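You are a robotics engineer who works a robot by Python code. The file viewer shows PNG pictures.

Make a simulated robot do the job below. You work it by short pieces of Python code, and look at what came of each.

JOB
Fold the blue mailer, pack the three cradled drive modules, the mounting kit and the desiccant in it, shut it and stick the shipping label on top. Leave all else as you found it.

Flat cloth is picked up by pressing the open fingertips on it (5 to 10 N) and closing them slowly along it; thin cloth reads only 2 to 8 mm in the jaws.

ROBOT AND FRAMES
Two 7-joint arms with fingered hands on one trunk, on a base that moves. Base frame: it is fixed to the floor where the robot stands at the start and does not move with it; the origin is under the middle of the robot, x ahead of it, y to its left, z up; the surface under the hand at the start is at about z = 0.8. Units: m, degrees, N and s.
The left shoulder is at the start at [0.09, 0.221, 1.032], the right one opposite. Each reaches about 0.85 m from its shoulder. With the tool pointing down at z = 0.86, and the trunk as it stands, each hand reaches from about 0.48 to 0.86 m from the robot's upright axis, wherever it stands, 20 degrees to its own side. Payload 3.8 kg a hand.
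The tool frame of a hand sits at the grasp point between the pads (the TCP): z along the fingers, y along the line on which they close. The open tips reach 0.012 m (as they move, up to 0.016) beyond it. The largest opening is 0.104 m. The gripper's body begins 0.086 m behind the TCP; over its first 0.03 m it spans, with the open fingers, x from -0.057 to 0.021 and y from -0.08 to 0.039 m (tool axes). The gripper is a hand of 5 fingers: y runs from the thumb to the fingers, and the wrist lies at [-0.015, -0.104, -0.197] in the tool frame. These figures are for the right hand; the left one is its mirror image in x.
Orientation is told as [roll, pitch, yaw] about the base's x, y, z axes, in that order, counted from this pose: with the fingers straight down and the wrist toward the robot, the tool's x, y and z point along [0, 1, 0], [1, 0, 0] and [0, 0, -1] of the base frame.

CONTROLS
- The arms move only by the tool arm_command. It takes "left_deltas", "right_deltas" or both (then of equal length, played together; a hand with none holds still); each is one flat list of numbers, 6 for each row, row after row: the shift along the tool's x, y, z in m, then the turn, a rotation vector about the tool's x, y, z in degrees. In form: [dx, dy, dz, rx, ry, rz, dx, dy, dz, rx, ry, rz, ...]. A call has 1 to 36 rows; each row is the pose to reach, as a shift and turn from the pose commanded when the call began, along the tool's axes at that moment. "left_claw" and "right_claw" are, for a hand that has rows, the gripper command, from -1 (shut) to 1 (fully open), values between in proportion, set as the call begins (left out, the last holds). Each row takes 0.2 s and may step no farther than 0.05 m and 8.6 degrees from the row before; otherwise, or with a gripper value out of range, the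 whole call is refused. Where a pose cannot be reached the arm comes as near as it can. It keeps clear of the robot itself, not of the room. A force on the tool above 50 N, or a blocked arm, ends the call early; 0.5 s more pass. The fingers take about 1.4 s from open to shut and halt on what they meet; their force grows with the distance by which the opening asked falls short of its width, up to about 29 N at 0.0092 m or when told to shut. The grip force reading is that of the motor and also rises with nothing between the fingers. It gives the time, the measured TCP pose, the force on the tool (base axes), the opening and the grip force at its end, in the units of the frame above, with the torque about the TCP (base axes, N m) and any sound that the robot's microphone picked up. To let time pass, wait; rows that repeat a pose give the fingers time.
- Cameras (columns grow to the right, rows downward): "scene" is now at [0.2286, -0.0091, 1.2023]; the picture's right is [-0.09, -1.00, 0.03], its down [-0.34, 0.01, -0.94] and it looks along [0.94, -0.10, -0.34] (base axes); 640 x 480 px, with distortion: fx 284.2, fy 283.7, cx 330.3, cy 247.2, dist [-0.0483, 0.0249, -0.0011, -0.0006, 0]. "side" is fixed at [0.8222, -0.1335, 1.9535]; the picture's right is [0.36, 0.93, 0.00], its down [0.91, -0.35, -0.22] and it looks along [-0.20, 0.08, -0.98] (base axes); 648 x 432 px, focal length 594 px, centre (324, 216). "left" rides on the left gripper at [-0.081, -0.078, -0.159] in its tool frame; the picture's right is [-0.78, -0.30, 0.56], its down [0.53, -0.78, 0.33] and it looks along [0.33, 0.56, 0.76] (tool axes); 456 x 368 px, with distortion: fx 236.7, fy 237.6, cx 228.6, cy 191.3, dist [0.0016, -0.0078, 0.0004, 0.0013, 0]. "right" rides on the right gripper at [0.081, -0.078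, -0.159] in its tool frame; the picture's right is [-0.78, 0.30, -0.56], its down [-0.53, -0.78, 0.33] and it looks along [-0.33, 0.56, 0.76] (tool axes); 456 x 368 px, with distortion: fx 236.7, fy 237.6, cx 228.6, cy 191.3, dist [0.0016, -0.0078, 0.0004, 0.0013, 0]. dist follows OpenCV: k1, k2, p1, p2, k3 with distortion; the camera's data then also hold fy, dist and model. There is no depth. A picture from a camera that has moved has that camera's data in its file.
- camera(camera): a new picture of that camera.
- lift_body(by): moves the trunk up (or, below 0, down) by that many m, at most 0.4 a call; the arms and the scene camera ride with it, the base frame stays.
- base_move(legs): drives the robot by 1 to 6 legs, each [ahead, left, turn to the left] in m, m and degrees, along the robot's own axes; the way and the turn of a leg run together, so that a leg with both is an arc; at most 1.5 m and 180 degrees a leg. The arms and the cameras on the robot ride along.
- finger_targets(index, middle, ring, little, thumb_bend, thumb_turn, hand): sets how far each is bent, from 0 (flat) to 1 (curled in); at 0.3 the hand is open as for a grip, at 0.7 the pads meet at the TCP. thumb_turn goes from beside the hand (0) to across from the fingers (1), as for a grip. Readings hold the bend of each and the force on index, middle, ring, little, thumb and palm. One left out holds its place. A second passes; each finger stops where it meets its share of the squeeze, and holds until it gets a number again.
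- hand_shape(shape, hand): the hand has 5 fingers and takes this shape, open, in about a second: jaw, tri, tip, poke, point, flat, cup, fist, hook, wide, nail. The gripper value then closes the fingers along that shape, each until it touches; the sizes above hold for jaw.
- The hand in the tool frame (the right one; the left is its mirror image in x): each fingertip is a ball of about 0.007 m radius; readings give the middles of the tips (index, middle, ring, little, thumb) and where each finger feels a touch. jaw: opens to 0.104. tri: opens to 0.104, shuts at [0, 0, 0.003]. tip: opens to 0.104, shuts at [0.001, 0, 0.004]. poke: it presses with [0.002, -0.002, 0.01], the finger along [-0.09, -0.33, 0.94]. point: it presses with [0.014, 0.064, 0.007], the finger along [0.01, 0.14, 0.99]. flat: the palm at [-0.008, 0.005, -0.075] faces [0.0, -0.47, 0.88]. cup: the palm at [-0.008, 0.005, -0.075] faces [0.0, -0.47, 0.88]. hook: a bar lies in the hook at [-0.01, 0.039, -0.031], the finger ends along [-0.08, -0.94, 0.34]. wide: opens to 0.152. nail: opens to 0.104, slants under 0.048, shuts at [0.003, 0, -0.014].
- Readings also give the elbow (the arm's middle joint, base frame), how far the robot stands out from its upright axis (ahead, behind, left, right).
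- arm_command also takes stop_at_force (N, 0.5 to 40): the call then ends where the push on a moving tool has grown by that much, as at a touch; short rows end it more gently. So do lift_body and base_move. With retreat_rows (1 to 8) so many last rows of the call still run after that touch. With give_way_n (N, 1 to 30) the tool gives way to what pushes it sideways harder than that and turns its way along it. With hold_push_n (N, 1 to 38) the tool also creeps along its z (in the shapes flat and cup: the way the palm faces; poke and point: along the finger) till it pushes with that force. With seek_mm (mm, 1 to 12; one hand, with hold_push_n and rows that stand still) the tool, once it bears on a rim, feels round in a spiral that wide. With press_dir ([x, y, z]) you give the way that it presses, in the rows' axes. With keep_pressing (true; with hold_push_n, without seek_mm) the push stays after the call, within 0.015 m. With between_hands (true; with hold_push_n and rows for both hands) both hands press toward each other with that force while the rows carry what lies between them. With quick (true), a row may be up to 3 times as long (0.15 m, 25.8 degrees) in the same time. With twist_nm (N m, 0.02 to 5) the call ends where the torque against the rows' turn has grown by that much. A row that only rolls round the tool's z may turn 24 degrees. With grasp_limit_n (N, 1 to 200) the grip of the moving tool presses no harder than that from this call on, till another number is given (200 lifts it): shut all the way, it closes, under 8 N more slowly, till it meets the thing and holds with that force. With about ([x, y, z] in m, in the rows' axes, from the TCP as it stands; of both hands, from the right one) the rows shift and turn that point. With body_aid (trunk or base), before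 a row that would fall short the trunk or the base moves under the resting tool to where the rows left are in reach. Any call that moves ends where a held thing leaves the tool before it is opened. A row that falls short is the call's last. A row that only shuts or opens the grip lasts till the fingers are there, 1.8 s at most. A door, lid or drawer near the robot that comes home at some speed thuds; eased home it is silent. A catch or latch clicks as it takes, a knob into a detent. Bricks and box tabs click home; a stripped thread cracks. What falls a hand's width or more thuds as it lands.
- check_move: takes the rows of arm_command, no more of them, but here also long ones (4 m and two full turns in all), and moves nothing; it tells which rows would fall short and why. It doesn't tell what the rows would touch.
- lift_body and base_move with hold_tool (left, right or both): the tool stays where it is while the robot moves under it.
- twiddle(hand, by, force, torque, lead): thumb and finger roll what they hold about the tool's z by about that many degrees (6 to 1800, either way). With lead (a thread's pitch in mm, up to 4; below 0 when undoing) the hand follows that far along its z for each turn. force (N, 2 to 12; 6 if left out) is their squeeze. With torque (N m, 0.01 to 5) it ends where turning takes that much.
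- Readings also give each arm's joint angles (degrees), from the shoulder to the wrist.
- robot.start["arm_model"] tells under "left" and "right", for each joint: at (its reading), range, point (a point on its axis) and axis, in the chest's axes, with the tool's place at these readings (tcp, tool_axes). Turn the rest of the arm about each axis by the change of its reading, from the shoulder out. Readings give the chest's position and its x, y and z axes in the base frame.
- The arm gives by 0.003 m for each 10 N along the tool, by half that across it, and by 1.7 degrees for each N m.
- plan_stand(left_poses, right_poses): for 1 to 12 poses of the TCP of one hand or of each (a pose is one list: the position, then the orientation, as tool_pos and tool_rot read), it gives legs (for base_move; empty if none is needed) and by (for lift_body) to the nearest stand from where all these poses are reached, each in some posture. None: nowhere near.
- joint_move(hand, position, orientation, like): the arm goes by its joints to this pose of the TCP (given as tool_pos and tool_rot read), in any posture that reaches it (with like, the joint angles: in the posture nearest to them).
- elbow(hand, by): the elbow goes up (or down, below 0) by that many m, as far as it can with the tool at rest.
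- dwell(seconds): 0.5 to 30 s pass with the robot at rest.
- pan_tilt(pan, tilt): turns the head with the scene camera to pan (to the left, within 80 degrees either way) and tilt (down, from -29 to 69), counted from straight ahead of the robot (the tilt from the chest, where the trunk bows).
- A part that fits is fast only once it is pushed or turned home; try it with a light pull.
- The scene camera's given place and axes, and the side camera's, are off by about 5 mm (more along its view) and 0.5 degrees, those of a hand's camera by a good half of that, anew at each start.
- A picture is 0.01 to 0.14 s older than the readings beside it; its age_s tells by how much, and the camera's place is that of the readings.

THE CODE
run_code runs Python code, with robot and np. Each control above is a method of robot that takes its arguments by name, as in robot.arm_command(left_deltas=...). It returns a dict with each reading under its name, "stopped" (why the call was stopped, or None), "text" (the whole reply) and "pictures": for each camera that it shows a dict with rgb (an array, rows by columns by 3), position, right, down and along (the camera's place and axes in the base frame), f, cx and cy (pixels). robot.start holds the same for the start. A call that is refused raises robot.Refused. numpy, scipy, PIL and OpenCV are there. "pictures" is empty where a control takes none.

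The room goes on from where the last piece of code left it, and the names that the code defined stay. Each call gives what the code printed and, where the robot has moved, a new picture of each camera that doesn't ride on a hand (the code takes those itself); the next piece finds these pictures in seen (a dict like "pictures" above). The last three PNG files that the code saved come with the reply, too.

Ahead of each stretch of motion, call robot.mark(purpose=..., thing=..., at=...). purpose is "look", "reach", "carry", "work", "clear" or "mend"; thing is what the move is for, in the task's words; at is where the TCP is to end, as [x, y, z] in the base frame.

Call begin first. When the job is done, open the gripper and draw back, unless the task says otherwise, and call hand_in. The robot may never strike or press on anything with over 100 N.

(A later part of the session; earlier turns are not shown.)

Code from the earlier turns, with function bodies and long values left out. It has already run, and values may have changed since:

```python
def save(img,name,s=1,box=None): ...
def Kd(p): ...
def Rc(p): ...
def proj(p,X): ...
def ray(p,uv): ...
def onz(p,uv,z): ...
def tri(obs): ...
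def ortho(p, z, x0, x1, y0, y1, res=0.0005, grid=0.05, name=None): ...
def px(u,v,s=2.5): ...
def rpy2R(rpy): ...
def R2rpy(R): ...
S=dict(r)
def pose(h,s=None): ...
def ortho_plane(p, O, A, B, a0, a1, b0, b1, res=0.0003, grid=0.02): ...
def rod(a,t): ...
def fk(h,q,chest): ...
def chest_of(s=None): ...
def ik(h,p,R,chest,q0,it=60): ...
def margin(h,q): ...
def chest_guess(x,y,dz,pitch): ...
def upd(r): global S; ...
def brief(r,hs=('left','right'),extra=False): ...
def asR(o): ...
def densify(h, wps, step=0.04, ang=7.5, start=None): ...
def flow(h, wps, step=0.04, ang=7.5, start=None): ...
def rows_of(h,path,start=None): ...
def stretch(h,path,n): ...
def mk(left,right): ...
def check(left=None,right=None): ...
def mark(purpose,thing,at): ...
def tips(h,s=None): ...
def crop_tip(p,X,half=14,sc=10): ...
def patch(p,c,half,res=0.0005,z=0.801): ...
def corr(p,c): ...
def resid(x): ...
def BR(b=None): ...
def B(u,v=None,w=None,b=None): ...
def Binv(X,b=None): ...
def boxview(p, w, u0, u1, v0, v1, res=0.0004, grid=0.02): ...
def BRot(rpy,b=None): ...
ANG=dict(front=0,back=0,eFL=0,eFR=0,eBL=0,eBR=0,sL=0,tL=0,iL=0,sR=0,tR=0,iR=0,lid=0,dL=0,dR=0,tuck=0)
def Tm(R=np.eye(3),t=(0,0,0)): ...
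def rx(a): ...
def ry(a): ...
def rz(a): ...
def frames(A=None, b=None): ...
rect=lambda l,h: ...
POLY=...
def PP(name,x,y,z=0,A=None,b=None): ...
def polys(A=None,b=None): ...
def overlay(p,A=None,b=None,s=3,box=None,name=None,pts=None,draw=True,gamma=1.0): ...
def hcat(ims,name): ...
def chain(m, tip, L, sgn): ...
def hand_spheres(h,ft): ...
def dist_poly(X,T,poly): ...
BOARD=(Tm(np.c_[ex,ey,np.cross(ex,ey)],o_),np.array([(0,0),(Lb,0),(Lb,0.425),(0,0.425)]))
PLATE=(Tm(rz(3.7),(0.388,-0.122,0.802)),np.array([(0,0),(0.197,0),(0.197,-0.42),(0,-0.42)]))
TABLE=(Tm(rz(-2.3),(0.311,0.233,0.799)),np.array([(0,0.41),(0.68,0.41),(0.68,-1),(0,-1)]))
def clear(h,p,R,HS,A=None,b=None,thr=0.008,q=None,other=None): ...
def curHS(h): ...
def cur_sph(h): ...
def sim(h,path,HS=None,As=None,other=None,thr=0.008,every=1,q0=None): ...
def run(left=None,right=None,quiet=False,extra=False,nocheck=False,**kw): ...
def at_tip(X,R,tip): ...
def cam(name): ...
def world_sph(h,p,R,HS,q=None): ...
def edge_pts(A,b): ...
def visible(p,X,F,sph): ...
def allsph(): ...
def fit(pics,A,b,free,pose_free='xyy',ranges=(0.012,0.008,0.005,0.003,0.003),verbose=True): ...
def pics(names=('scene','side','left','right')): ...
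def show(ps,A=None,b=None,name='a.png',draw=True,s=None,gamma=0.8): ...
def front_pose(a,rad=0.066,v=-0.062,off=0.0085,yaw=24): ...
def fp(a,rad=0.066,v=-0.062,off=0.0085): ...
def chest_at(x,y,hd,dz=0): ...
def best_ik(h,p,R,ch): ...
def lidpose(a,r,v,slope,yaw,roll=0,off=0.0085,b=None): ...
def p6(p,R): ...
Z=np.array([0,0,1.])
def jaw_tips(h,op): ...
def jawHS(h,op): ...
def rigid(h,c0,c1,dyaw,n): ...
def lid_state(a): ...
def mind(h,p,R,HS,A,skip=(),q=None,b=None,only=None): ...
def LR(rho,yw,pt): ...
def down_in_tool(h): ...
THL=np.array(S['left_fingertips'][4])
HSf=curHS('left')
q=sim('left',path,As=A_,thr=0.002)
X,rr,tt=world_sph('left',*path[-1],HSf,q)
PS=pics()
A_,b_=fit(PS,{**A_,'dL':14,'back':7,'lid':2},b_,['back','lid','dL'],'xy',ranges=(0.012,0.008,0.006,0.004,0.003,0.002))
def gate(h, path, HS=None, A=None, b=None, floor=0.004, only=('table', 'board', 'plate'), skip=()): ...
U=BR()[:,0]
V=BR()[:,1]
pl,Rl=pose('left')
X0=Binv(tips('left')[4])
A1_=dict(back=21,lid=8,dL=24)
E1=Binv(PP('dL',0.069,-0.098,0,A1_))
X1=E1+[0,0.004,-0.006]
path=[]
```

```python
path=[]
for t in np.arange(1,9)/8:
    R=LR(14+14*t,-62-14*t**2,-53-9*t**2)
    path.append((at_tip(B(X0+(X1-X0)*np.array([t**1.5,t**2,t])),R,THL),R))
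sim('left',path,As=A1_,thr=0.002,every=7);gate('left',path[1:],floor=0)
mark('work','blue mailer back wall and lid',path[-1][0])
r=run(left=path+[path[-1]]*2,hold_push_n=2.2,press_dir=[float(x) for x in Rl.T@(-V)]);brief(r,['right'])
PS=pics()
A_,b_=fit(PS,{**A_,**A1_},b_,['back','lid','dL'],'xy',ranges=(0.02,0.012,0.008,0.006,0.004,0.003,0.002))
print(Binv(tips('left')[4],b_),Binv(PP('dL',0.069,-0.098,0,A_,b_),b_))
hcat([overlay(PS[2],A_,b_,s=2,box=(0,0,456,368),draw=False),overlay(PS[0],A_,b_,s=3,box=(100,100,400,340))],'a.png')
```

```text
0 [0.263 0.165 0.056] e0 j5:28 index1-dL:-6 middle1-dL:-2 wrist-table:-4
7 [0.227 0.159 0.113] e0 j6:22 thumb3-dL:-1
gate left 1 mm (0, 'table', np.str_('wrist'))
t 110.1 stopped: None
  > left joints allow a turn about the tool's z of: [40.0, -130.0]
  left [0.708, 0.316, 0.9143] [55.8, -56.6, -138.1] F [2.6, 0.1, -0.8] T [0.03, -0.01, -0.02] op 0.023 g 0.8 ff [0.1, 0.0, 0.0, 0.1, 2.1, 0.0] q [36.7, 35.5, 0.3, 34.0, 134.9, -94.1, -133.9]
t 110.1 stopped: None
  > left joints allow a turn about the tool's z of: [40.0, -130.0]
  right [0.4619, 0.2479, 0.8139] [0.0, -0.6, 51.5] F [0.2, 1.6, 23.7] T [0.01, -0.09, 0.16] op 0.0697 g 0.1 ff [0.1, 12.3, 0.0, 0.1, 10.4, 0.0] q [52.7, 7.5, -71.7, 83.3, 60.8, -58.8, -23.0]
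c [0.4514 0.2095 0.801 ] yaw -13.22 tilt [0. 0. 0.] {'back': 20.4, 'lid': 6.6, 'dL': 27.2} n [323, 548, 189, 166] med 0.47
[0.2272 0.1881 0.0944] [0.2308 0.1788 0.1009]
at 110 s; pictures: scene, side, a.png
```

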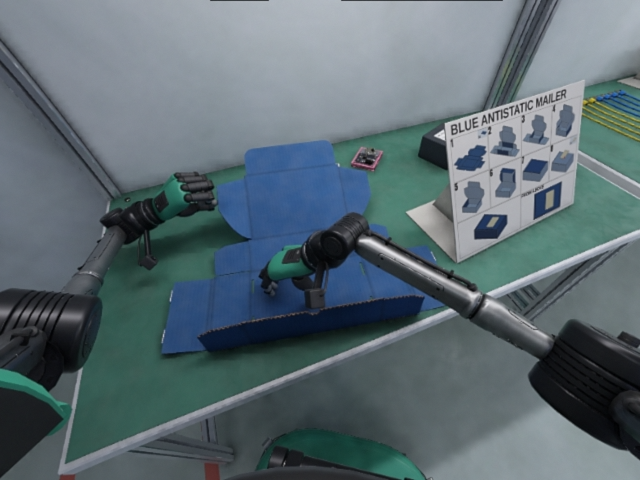

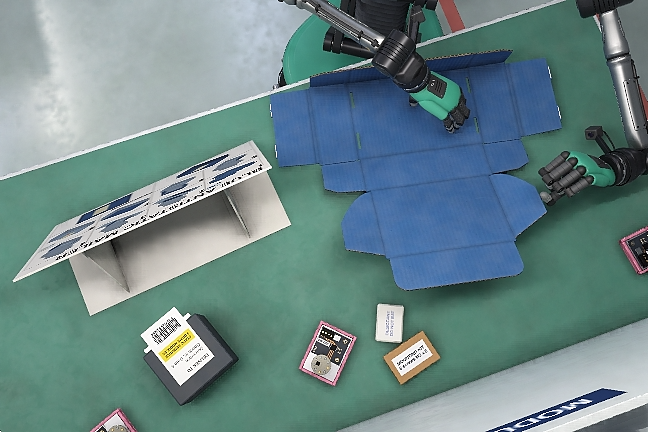

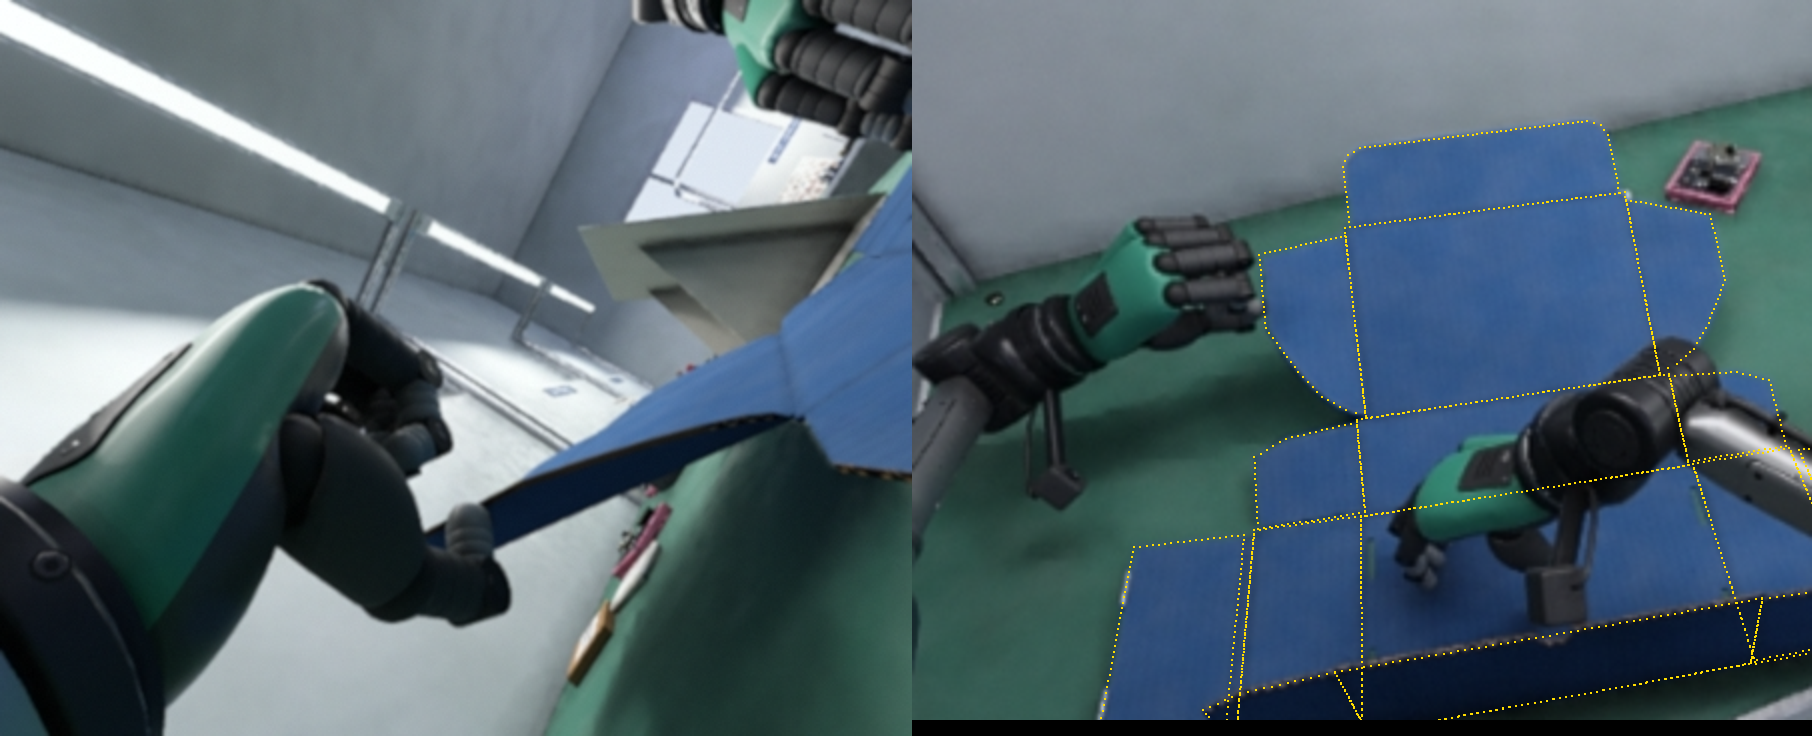

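```python
BX=dict(b_);U=BR()[:,0];V=BR()[:,1]
def tp(x,R): return (at_tip(B(x),R,THL),R)
pre=lidpose(0,0.143,0.222,16,-78,off=-0.055)
Lp=flow('left',[tp([0.243,0.191,0.062],LR(16,-70,-46)),tp([0.248,0.205,0.04],LR(6,-70,-30)),tp([0.24,0.26,0.045],LR(0,-74,-18)),(pre[0]+Z*0.012,pre[1])],step=0.025)
gate('left',Lp,floor=0.004)
mark('clear','blue mailer lid',Lp[-1][0])
r=run(left=Lp)
if r['stopped']: 
    r=run(left=flow('left',[tp([0.24,0.26,0.045],LR(0,-74,-18)),(pre[0]+Z*0.012,pre[1])],step=0.03))
r=upd(robot.finger_targets(hand='left',index=0,middle=0,ring=0,little=0,thumb_bend=0.3,thumb_turn=0.05));brief(r,['left'],True)
PS=pics()
A_,b_=fit(PS,{**A_,'back':7,'lid':0,'dL':8},b_,['back','lid','dL','tuck'],'xy',ranges=(0.02,0.012,0.008,0.006,0.004,0.003,0.002))
print(S['left_fingertips'],Binv([PP('dL',0.069,y,0,A_,b_) for y in(-0.073,-0.134)],b_))
hcat([overlay(PS[2],A_,b_,s=2,box=(0,0,456,368)),overlay(PS[0],A_,b_,s=3,box=(100,100,400,340))],'a.png')
```

```text
gate left 27 mm (11, 'table', np.str_('thumb3'))
t 113.6 stopped: None
  > left joints allow a turn about the tool's z of: [10.0, -50.0]
  left [0.7361, 0.4618, 0.8267] [0.0, -11.8, -91.1] F [0.4, -0.2, -0.3] T [-0.01, 0.02, 0.03] op 0.0227 g 0.0 ff [0.0, 0.1, 0.0, 0.1, 0.1, 0.0] q [40.7, 54.6, -22.3, 40.5, 107.5, -79.7, -94.0]
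t 114.9 stopped: None
  left [0.736, 0.4617, 0.8263] [-0.1, -11.8, -91.1] F [0.2, -0.1, 0.5] T [0.03, 0.01, 0.0] op 0.056 g 0.1 ff [0.1, 0.0, 0.1, 0.1, 0.1, 0.0] q [40.6, 54.6, -22.3, 40.6, 107.5, -79.6, -94.0]
    bend [0.76, 0.73, 0.76, 0.78, 0.34, 0.83] tips [[-0.0065, 0.008, -0.0173], [0.0094, 0.0168, -0.0156], [0.027, 0.0089, -0.0241], [0.0391, 0.0043, -0.0348], [-0.0248, -0.0587, 0.0005]]
c [0.4516 0.2092 0.801 ] yaw -13.12 tilt [0. 0. 0.] {'back': 2.3, 'lid': -0.5, 'dL': 6.7, 'tuck': 0.8} n [317, 520, 141, 159] med 0.47
[[-0.0065, 0.008, -0.0173], [0.0094, 0.0168, -0.0156], [0.027, 0.0089, -0.0241], [0.0391, 0.0043, -0.0348], [-0.0248, -0.0587, 0.0005]] [[0.2354 0.186  0.0144]
 [0.2963 0.186  0.0163]]
at 115 s; pictures: scene, side, a.png
```

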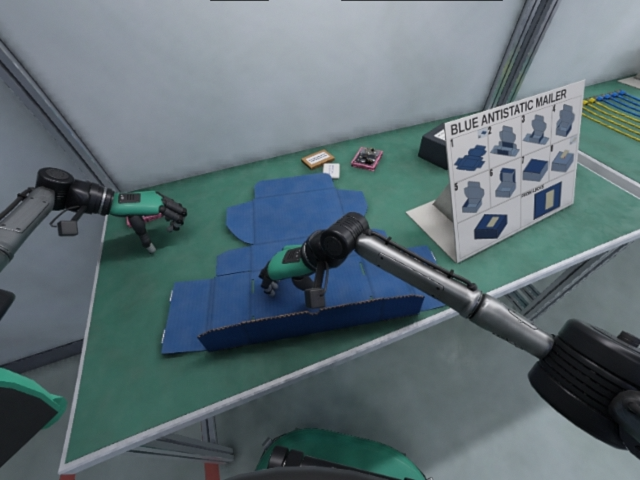

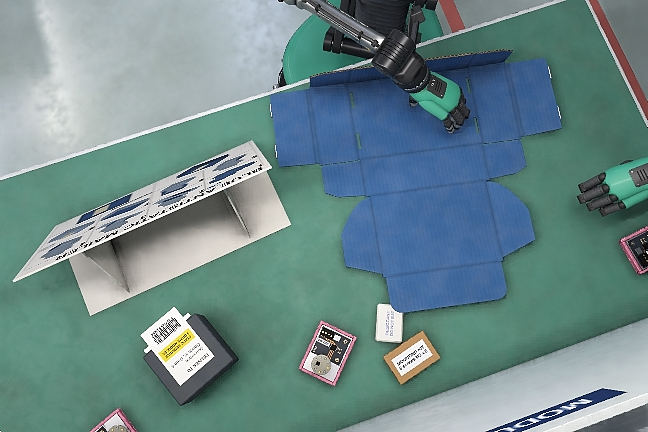

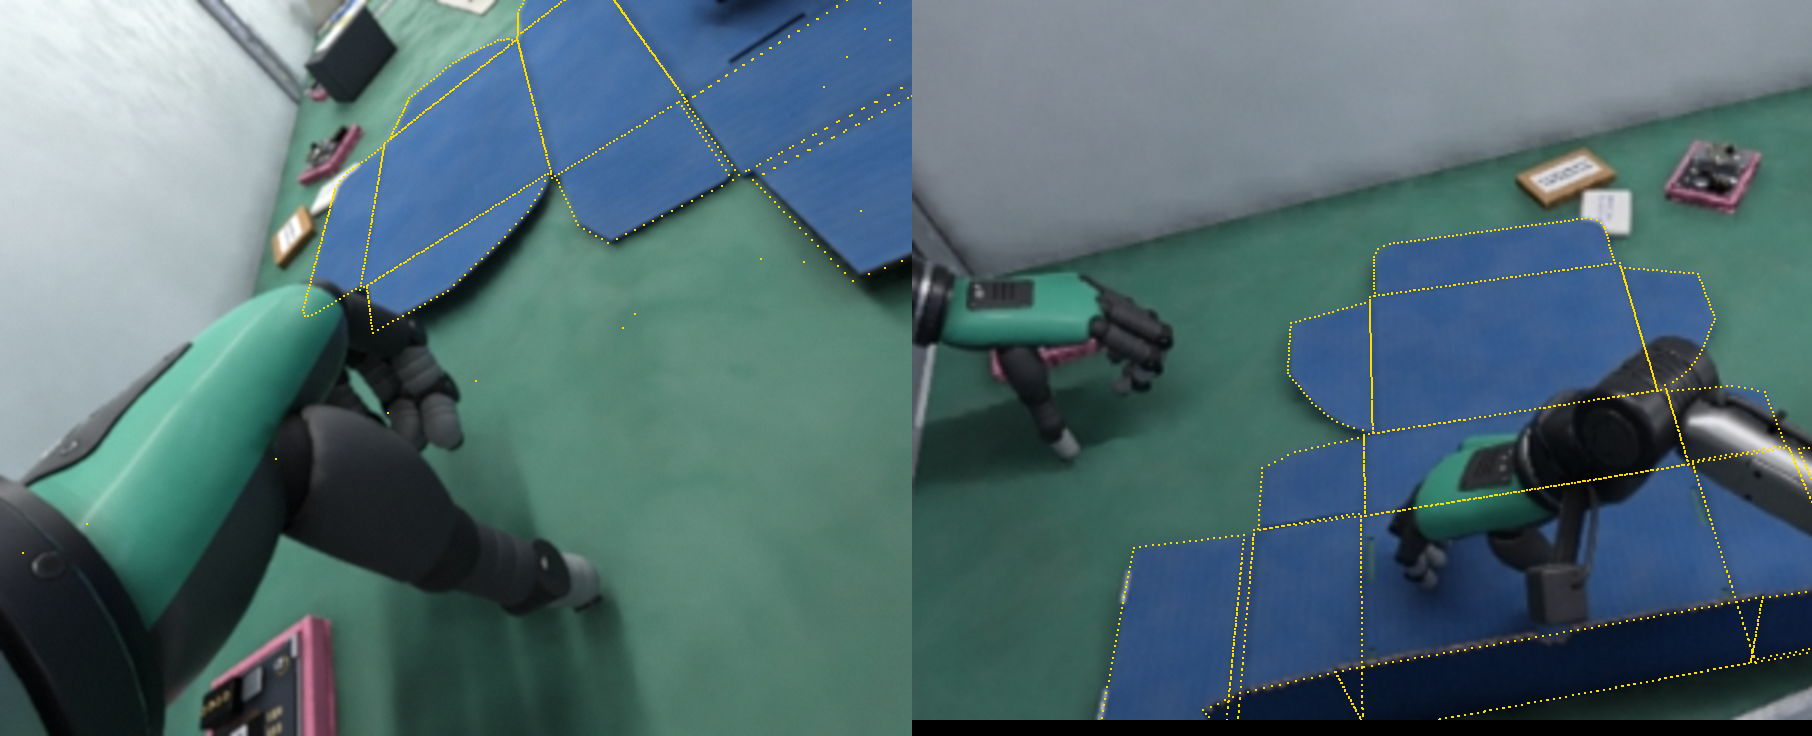

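```python
PS=pics();print(S['left_fingertips'],S['left_bend'],S['left_contact_force'])
BX=dict(b_);U=BR()[:,0];V=BR()[:,1];ANG.update(back=2.3,front=95)
hcat([overlay(PS[2],A_,b_,s=2,box=(0,0,456,368)),overlay(PS[1],A_,b_,s=4,box=(460,110,648,290),pts=tips('left'))],'a.png')
```

```text
[[-0.0065, 0.008, -0.0173], [0.0094, 0.0168, -0.0156], [0.027, 0.0089, -0.0241], [0.0391, 0.0043, -0.0348], [-0.0248, -0.0587, 0.0005]] [0.76, 0.73, 0.76, 0.78, 0.34, 0.83] [0.2, -0.1, 0.5]
at 115 s; pictures: a.png
```

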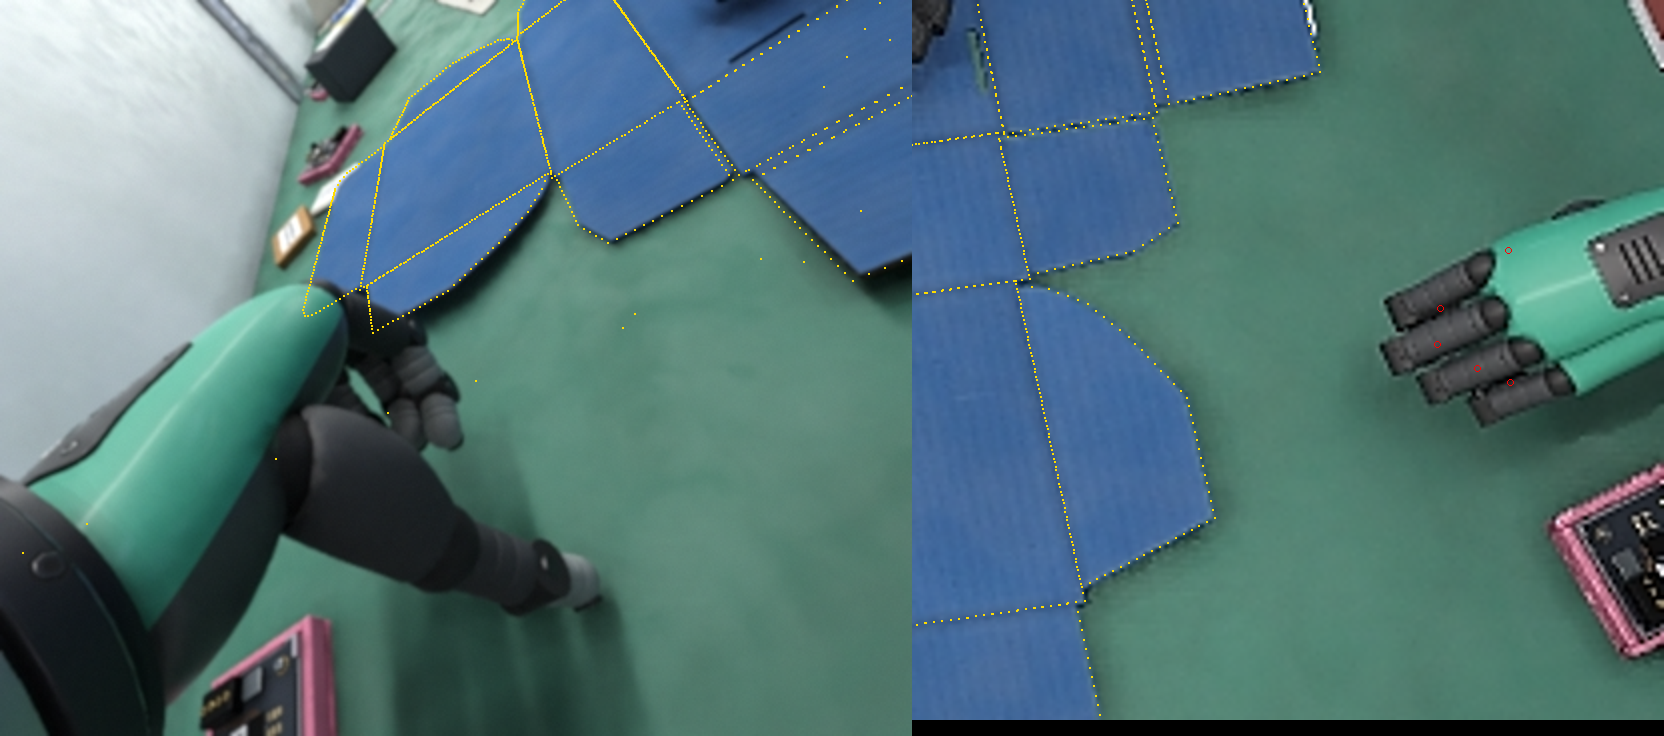

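```python
mark('reach','blue mailer lid (fingers under it)',lidpose(0,0.152,0.215,30,-78,off=-0.014)[0])
r=upd(robot.hand_shape(shape='flat',hand='left'));brief(r,['left'],True)
r=upd(robot.finger_targets(hand='left',index=0,middle=0,ring=0,little=0,thumb_bend=0.3,thumb_turn=0.05));brief(r,['left'],True)
```

```text
t 115.8 stopped: None
  left [0.736, 0.4618, 0.8264] [-0.1, -11.8, -91.1] F [0.1, -0.6, -0.3] T [0.02, -0.01, 0.04] op 0.0961 g 0.0 ff [0.1, 0.1, 0.0, 0.1, 0.0, 0.1] q [40.6, 54.6, -22.3, 40.6, 107.5, -79.6, -94.0]
    bend [0.02, 0.02, 0.05, 0.1, 0.33, 0.09] tips [[-0.0116, 0.0943, -0.0231], [0.0108, 0.104, -0.0171], [0.0316, 0.092, -0.0173], [0.0537, 0.07, -0.0312], [-0.048, 0.0515, -0.0448]]
t 117.1 stopped: None
  left [0.7361, 0.4618, 0.8263] [-0.1, -11.8, -91.1] F [-0.7, 0.7, 0.2] T [0.0, 0.01, -0.03] op 0.1262 g 0.0 ff [0.0, 0.0, 0.0, 0.0, 0.0, 0.1] q [40.6, 54.6, -22.3, 40.6, 107.5, -79.6, -94.0]
    bend [0.0, 0.01, 0.0, 0.0, 0.33, 0.07] tips [[-0.0117, 0.096, -0.0251], [0.0112, 0.1063, -0.0199], [0.0337, 0.0972, -0.0235], [0.0556, 0.0746, -0.0354], [-0.1006, -0.0065, -0.0613]]
at 117 s; pictures: scene, side
```

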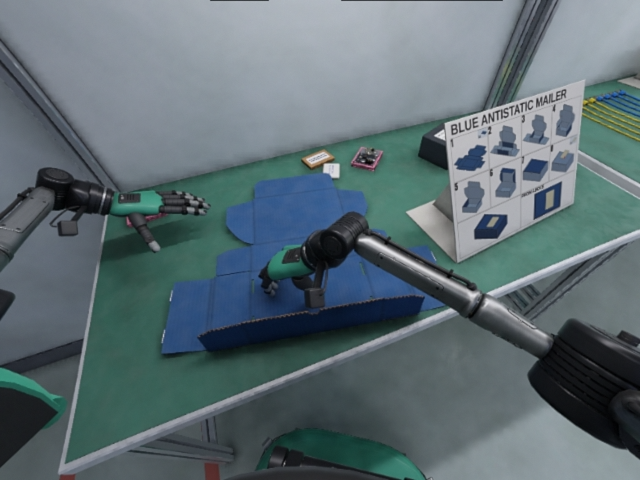

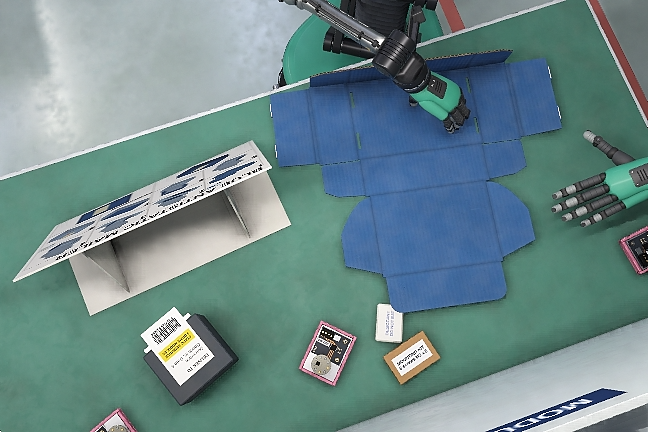

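```python
ML=np.array([0.011,0.106,-0.0195]);FL=np.array([[-0.0111,0.0956,-0.0246],[0.011,0.1059,-0.0193],[0.0322,0.098,-0.0248],[0.0546,0.075,-0.0358],[-0.1057,-0.0266,-0.0712]]);HSflat=hand_spheres('left',FL)
def mp(x,slope,yaw,rho=0): R=LR(rho,yaw,slope-28);return (at_tip(B(x),R,ML),R)
Lp=flow('left',[mp([0.256,0.214,0.022],31,-80),mp([0.256,0.207,0.0068],32,-80)],step=0.015)
gate('left',Lp,HSflat,floor=-0.001)
r=run(left=Lp);print(Binv(tips('left')))
mark('work','blue mailer lid (fingers under it)',mp([0.256,0.16,0.0075],24,-80)[0])
Lp=densify('left',[mp([0.256,0.180,0.0068],32,-80),mp([0.256,0.160,0.0078],26,-80)],step=0.007)
r=run(left=Lp,stop_at_force=4.5);print(Binv(tips('left')))
PS=pics()
A_,b_=fit(PS,{**A_,'back':4,'lid':0,'dL':12},b_,['back','lid','dL'],'xy',ranges=(0.012,0.008,0.006,0.004,0.003,0.002))
hcat([overlay(PS[2],A_,b_,s=2,box=(0,0,456,368)),overlay(PS[1],A_,b_,s=4,box=(460,110,648,290),pts=tips('left'))],'a.png')
```

```text
gate left 1 mm (2, 'table', np.str_('middle3'))
t 118.2 stopped: None
  > left joints allow a turn about the tool's z of: [10.0, -200.0]
  left [0.7416, 0.4584, 0.7958] [0.0, 3.9, -93.1] F [0.2, -0.4, -1.1] T [-0.05, 0.0, 0.02] op 0.1518 g 0.0 ff [0.0, 0.0, 0.0, 0.1, 0.0, 0.1] q [47.2, 51.8, -31.8, 40.6, 93.1, -76.6, -88.0]
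[[0.2314 0.2105 0.0133]
 [0.2556 0.2047 0.0074]
 [0.2763 0.2173 0.0116]
 [0.294  0.2425 0.025 ]
 [0.1164 0.3164 0.0691]]
t 120.7 stopped: None
  > left joints allow a turn about the tool's z of: [10.0, -200.0]
  left [0.7328, 0.4141, 0.7862] [-0.2, -1.8, -93.4] F [0.8, 0.4, -0.4] T [0.01, 0.01, -0.01] op 0.1524 g 0.5 ff [1.0, 0.2, 0.0, 0.0, 0.0, 0.1] q [45.0, 48.6, -29.3, 41.9, 95.8, -74.4, -88.0]
[[0.2323 0.1674 0.0123]
 [0.2562 0.1619 0.0061]
 [0.277  0.174  0.0116]
 [0.2947 0.2004 0.0227]
 [0.1169 0.279  0.0568]]
c [0.4512 0.209  0.801 ] yaw -13.30 tilt [0. 0. 0.] {'back': 5.7, 'lid': -0.1, 'dL': 19.7} n [321, 540, 145, 172] med 0.46
at 121 s; pictures: scene, side, a.png
```

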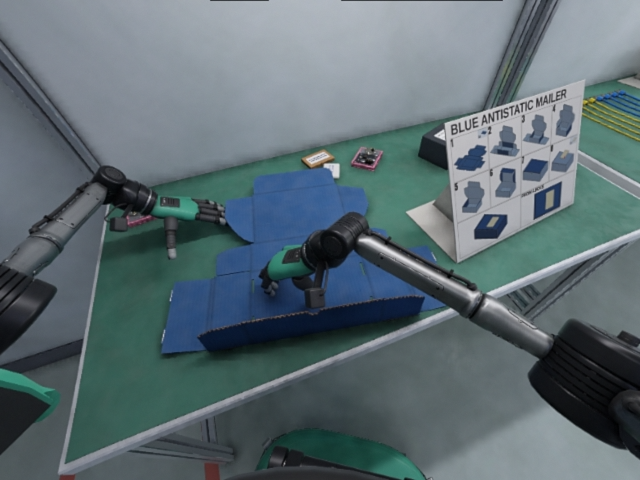

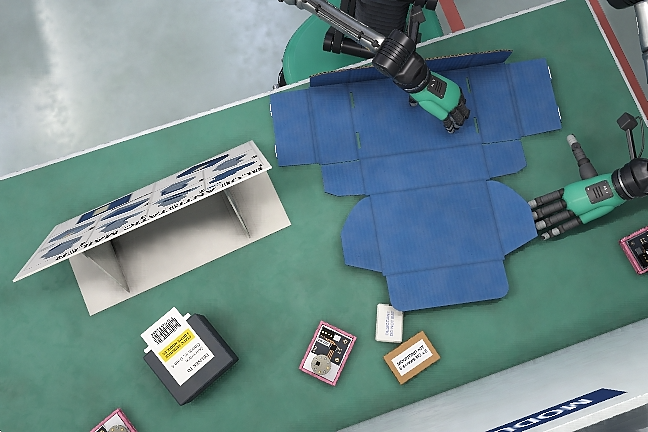

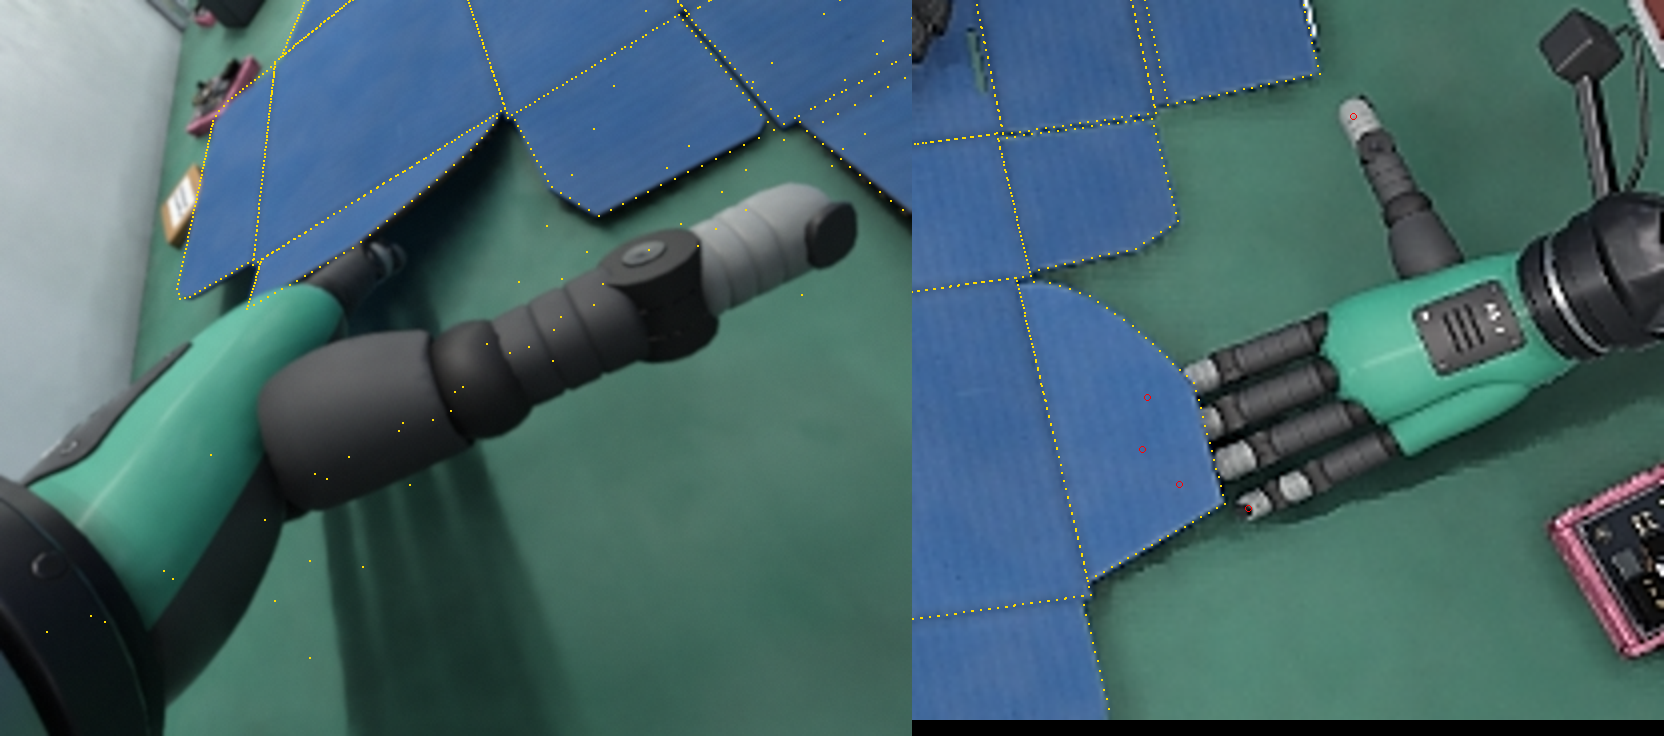

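```python
BX=dict(b_);U=BR()[:,0];V=BR()[:,1];IL=FL[0]
def lp(a): return lidpose(a,np.interp(a,[15,50,90],[0.135,0.118,0.115]),0.114,np.interp(a,[15,45,90,140],[7,2,5,12]),np.interp(a,[15,50],[-86,-90]),off=0.0095)
angs=[16,24,32,40,48,56,64,72,80,88]
Lp=densify('left',[mp([0.253,0.138,0.011],18,-82),mp([0.247,0.112,0.022],11,-84)],step=0.013)
n0=len(Lp);Lp+=[lp(a) for a in angs]
As=[dict(back=10,dL=15)]*n0+[dict(back=a-3,lid=9,dL=7) for a in angs]
sim('left',Lp,HSflat,As=As,thr=0.003,other=cur_sph('right'))
print(clear('right',*pose('right'),curHS('right'),dict(back=88,lid=10),thr=0.02))
gate('left',Lp[1:],HSflat,floor=0.001,only=('table','sL','iL','front','eFL'))
```

```text
0 [ 0.227  0.255 -0.019] e0 j4:37 index1-dL:-5 index2-dL:-6 index3-dL:2 middle3-table:3
1 [ 0.228  0.246 -0.023] e0 j4:34 index1-dL:-10 index2-dL:-10 index3-dL:-0
2 [ 0.228  0.236 -0.027] e0 j4:30 index1-dL:-9 index2-dL:-9 index3-dL:-2
3 [ 0.227  0.226 -0.027] e0 j4:28 index1-dL:-6 index2-dL:-9 index3-dL:-7 middle1-dL:-2 middle2-dL:1 ring1-dL:2 little1-dL:-0 little2-dL:-1
4 [ 0.227  0.216 -0.027] e0 j4:26 index1-dL:-4 index2-dL:-6 index3-dL:-8 middle1-dL:-7 middle2-dL:-3 middle3-dL:1 ring1-dL:-3 ring2-dL:-0 little1-dL:-7 little2-dL:-7 little3-dL:1
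5 [ 0.226  0.206 -0.028] e0 j4:23 index3-lid:-4 middle3-lid:-3 ring3-lid:2 index1-dL:-3 index2-dL:-1 index3-dL:-7 palm-dL:3 middle1-dL:-10 middle2-dL:-7 middle3-dL:-4 ring1-dL:-7 ring2-dL:-4 ring3-dL:-1 little1-dL:-9 little2-dL:-9 little3-dL:-3
6 [ 0.222  0.195 -0.029] e1 j4:9 index2-lid:-0 index3-lid:-3 palm-dL:-4 index1-dL:-9 index2-dL:-9 index3-dL:-9 middle1-dL:-4 middle2-dL:3
7 [ 0.214  0.193 -0.014] e0 j4:25 index2-lid:-0 index3-lid:-3 palm-dL:-1 index1-dL:-10 index2-dL:-8 index3-dL:-8 middle1-dL:1
8 [ 0.205  0.192 -0.001] e0 j6:32 index2-lid:0 index3-lid:-3 palm-dL:2 index1-dL:-10 index2-dL:-9 index3-dL:-8
9 [0.194 0.19  0.01 ] e0 j6:33 index2-lid:1 index3-lid:-2 index1-dL:-10 index2-dL:-10 index3-dL:-6
10 [0.182 0.189 0.019] e0 j6:33 index2-lid:1 index3-lid:-1 index1-dL:-7 index2-dL:-7 index3-dL:-5
11 [0.169 0.19  0.03 ] e0 j6:35 index2-lid:1 index3-lid:-1 index1-dL:-5 index2-dL:-5 index3-dL:-4
12 [0.155 0.191 0.04 ] e0 j6:37 index2-lid:2 index3-lid:-0 index1-dL:-3 index2-dL:-3 index3-dL:-2
13 [0.14  0.191 0.047] e0 j6:39 index2-lid:3 index3-lid:0 index1-dL:0 index2-dL:-1 index3-dL:-1
14 [0.125 0.192 0.052] e0 j6:42 index3-lid:1 index1-dL:3 index2-dL:1 index3-dL:1
15 [0.109 0.192 0.056] e0 j5:43 index3-lid:1 index2-dL:3 index3-dL:1
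index2-base:15 index3-base:1 middle2-base:14 middle3-base:1 ring2-base:19 ring3-base:5 little3-base:18 thumb3-base:2 little1-back:19 little2-back:19 little3-back:19 index2-table:18 index3-table:4 middle2-table:17 middle3-table:4 ring3-table:8 thumb3-table:5
gate left 4 mm (0, 'table', np.str_('middle3'))
at 121 s; pictures: none, as the robot has not moved
```

```python
def lp(a): return lidpose(a,np.interp(a,[15,50,90],[0.132,0.118,0.115]),0.114,np.interp(a,[15,45,90,140],[8,2,5,12]),np.interp(a,[15,55],[-80,-90]),off=0.0095)
Lp=densify('left',[mp([0.252,0.138,0.011],18,-80),mp([0.244,0.114,0.022],11,-80)],step=0.013)+[lp(a) for a in angs]
gate('left',Lp[1:],HSflat,floor=0.001,only=('table','sL','iL','front','eFL'))
mark('work','blue mailer back wall',Lp[-1][0])
r=run(left=Lp);brief(r,['right'])
PS=pics()
A_,b_=fit(PS,{**A_,'back':85,'lid':8,'dL':6},b_,['back','lid','dL','tuck','front'],'all',ranges=(0.02,0.012,0.008,0.006,0.004,0.003,0.002))
show([PS[0],PS[1]],A_,b_);print(Binv(tips('left'),b_))
```

```text
gate left 4 mm (0, 'table', np.str_('middle3'))
t 124.4 stopped: None
  > left joints allow a turn about the tool's z of: [110.0, -50.0]
  left [0.6012, 0.3689, 0.8554] [0.3, -23.4, -102.9] F [1.6, -1.7, 1.4] T [-0.02, 0.18, 0.17] op 0.1506 g 0.7 ff [2.4, 0.0, 0.0, 0.0, 0.0, 0.0] q [5.6, 62.8, -7.8, 83.8, 125.2, -67.6, -88.4]
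t 124.4 stopped: None
  > left joints allow a turn about the tool's z of: [110.0, -50.0]
  right [0.4601, 0.2478, 0.8138] [0.0, -0.5, 51.6] F [0.0, 0.1, 23.4] T [0.01, -0.11, 0.1] op 0.069 g 0.1 ff [0.0, 13.2, 0.0, 0.0, 9.8, 0.0] q [52.8, 7.5, -71.7, 83.4, 60.8, -59.0, -22.8]
c [0.4513 0.2091 0.8008] yaw -13.35 tilt [-0.2 -0.6  0. ] {'back': 86.8, 'lid': 5.3, 'dL': 14.2, 'tuck': 2.4, 'front': 95.9} n [351, 445, 203, 165] med 0.47
[[0.0958 0.1114 0.1135]
 [0.1202 0.0999 0.1141]
 [0.1432 0.1106 0.1149]
 [0.1648 0.1362 0.117 ]
 [0.0016 0.2469 0.1078]]
at 125 s; pictures: scene, side, a.png
```

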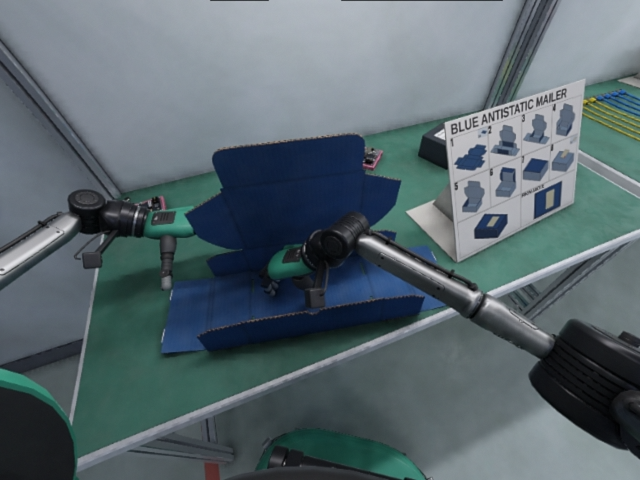

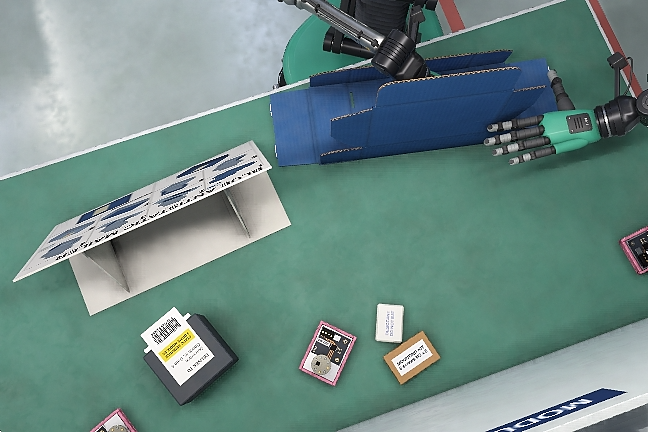

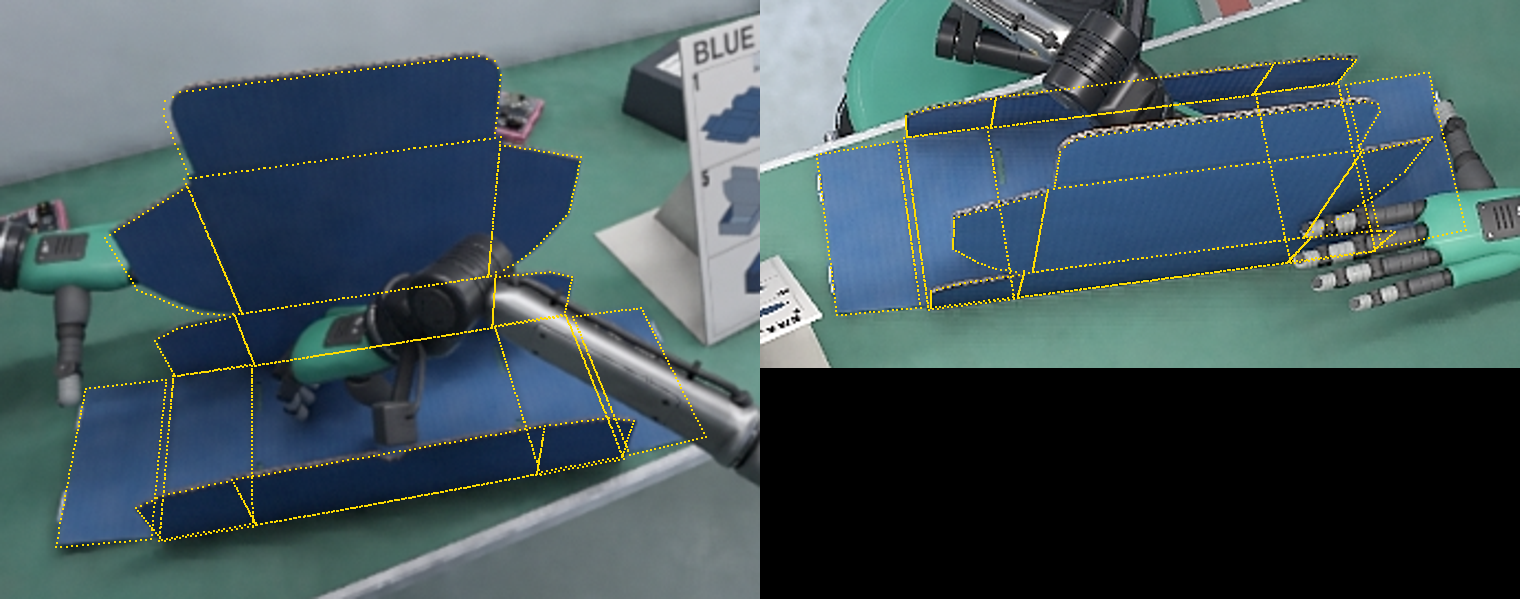

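```python
BX=dict(c=b_['c']*[1,1,0]+[0,0,0.801],yaw=b_['yaw']);U=BR()[:,0];V=BR()[:,1];ANG.update(front=95.5,dL=12)
pr_,Rr=pose('right')
hold=(B(0.0,-0.254,0.019),BRot([0,0,24]))
Rp=flow('right',[(pr_+Z*0.018-V*0.01,Rr),(B(0,-0.12,0.04),BRot([0,0,50])),(B(0,-0.235,0.038),BRot([0,0,28])),hold],step=0.04)
HSh=jawHS('right',0.085)
q=sim('right',Rp,HSh,As=dict(back=45),thr=0.012)
for a in(90,110,125,138): print(a,clear('right',hold[0]-Z*0.006,hold[1],HSh,dict(back=a,lid=8),thr=0.02,q=q))
a2=[56,64,72,80,88,96,104,112,120,127,133,137]
sim('left',[lp(a) for a in a2],HSflat,As=[dict(back=a-1.5,lid=6,dL=14) for a in a2],thr=0.002,other=world_sph('right',*hold,HSh,q))
print(PP('dL',0.069,-0.073,0,dict(back=138,lid=8)),PP('dL',0.069,-0.134,0,dict(back=138,lid=8)))
```

```text
7 [ 0.    -0.254  0.019] e0 j4:45 index3-iR:7 middle3-iR:6 ring3-iR:10 thumb3-iR:8 index3-table:10 middle3-table:9 thumb3-table:11
90 index3-sR:16 index2-tR:18 index3-tR:9 index2-iR:16 index3-iR:1 middle2-iR:15 middle3-iR:0 ring2-iR:20 ring3-iR:4 thumb3-iR:2 palm-board:29 little1-board:31 index2-table:19 index3-table:4 middle2-table:18 middle3-table:3 ring3-table:7 thumb3-table:5
110 index1-eBR:16 index2-eBR:16 index3-sR:16 index2-tR:18 index3-tR:9 index2-iR:16 index3-iR:1 middle2-iR:15 middle3-iR:0 ring2-iR:20 ring3-iR:4 thumb3-iR:2 palm-board:29 little1-board:31 index2-table:19 index3-table:4 middle2-table:18 middle3-table:3 ring3-table:7 thumb3-table:5
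125 index1-eBR:10 index2-eBR:10 index3-eBR:15 index3-sR:16 index2-tR:18 index3-tR:9 index2-iR:16 index3-iR:1 middle2-iR:15 middle3-iR:0 ring2-iR:20 ring3-iR:4 thumb3-iR:2 palm-board:29 little1-board:31 index2-table:19 index3-table:4 middle2-table:18 middle3-table:3 ring3-table:7 thumb3-table:5
138 index1-eBR:14 index2-eBR:11 index3-eBR:11 index3-sR:16 index2-tR:18 index3-tR:9 index2-iR:16 index3-iR:1 middle2-iR:15 middle3-iR:0 ring2-iR:20 ring3-iR:4 thumb3-iR:2 palm-board:29 little1-board:31 index2-table:19 index3-table:4 middle2-table:18 middle3-table:3 ring3-table:7 thumb3-table:5
0 [0.169 0.19  0.03 ] e0 j6:37 index2-lid:2 index3-lid:-0 index1-dL:-0 index2-dL:-2 index3-dL:-2
1 [0.155 0.191 0.04 ] e0 j6:39 index3-lid:0 index1-dL:2 index2-dL:-1 index3-dL:-1
2 [0.14  0.191 0.047] e0 j5:41 index3-lid:1 index2-dL:1 index3-dL:1
3 [0.125 0.192 0.052] e0 j5:39 index3-lid:2 index3-dL:2
11 [0.018 0.199 0.036] e0 j1:31 
[0.4525 0.399  0.8835] [0.4033 0.4106 0.9176]
at 125 s; pictures: none, as the robot has not moved
```

```python
mark('reach','blue mailer right flap (hold down)',hold[0])
r=run(left=[lp(a) for a in(78,68,58,50,46)],quiet=True)
assert r['stopped'] is None
gate('right',Rp,HSh,A=dict(back=50),floor=0.005,only=('board','plate','front','eFR','back','eBR','dR'))
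r=run(right=Rp,right_claw=0.63);assert r['stopped'] is None
r=run(right=[pose('right')]*6,hold_push_n=32,keep_pressing=True)
PS=pics()
A_,b_=fit(PS,{**A_,'back':47,'lid':0,'dL':11},BX,['back','lid','dL','tuck'],'xy',ranges=(0.02,0.012,0.008,0.006,0.004,0.003,0.002))
show([PS[0],PS[1]],A_,b_);print(Binv(tips('left'),b_),Binv(tips('right'),b_),S['left_finger forces'])
```

```text
gate right 19 mm (7, 'board', np.str_('palm'))
t 128.8 stopped: None
  > right joints allow a turn about the tool's z of: [130.0, -150.0]
  right [0.3915, -0.0391, 0.8142] [-0.5, 0.2, 10.5] F [-0.2, 1.9, 6.5] T [0.03, -0.32, 0.09] op 0.0871 g 0.0 ff [0.1, 5.9, 0.0, 0.1, 0.0, 0.0] q [44.1, 43.3, -56.3, 99.0, 55.2, -53.0, -1.1]
t 130.6 stopped: None
  > right joints allow a turn about the tool's z of: [140.0, -130.0]
  right [0.3954, -0.0398, 0.813] [-0.4, -0.8, 10.6] F [-3.1, 2.8, 31.6] T [0.18, -0.17, 0.17] op 0.0854 g 1.5 ff [13.0, 6.2, 0.1, 0.0, 12.9, 0.0] q [43.8, 42.9, -56.1, 98.1, 55.5, -51.7, -2.0]
c [0.4493 0.2073 0.801 ] yaw -12.84 tilt [0. 0. 0.] {'back': 50.6, 'lid': -1.7, 'dL': 9.9, 'tuck': 1.0} n [473, 560, 286, 112] med 0.46
[[0.1728 0.1155 0.0848]
 [0.1966 0.1047 0.0789]
 [0.2191 0.1162 0.079 ]
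 [0.2404 0.1422 0.0801]
 [0.0761 0.2506 0.0662]] [[ 0.0437 -0.2277  0.0073]
 [ 0.0519 -0.2419  0.0105]
 [ 0.0601 -0.2592  0.0132]
 [ 0.0634 -0.2734  0.0273]
 [-0.0453 -0.2728  0.0077]] [0.5, 0.0, 0.0, 0.0, 0.0, 0.0]
at 131 s; pictures: scene, side, a.png
```

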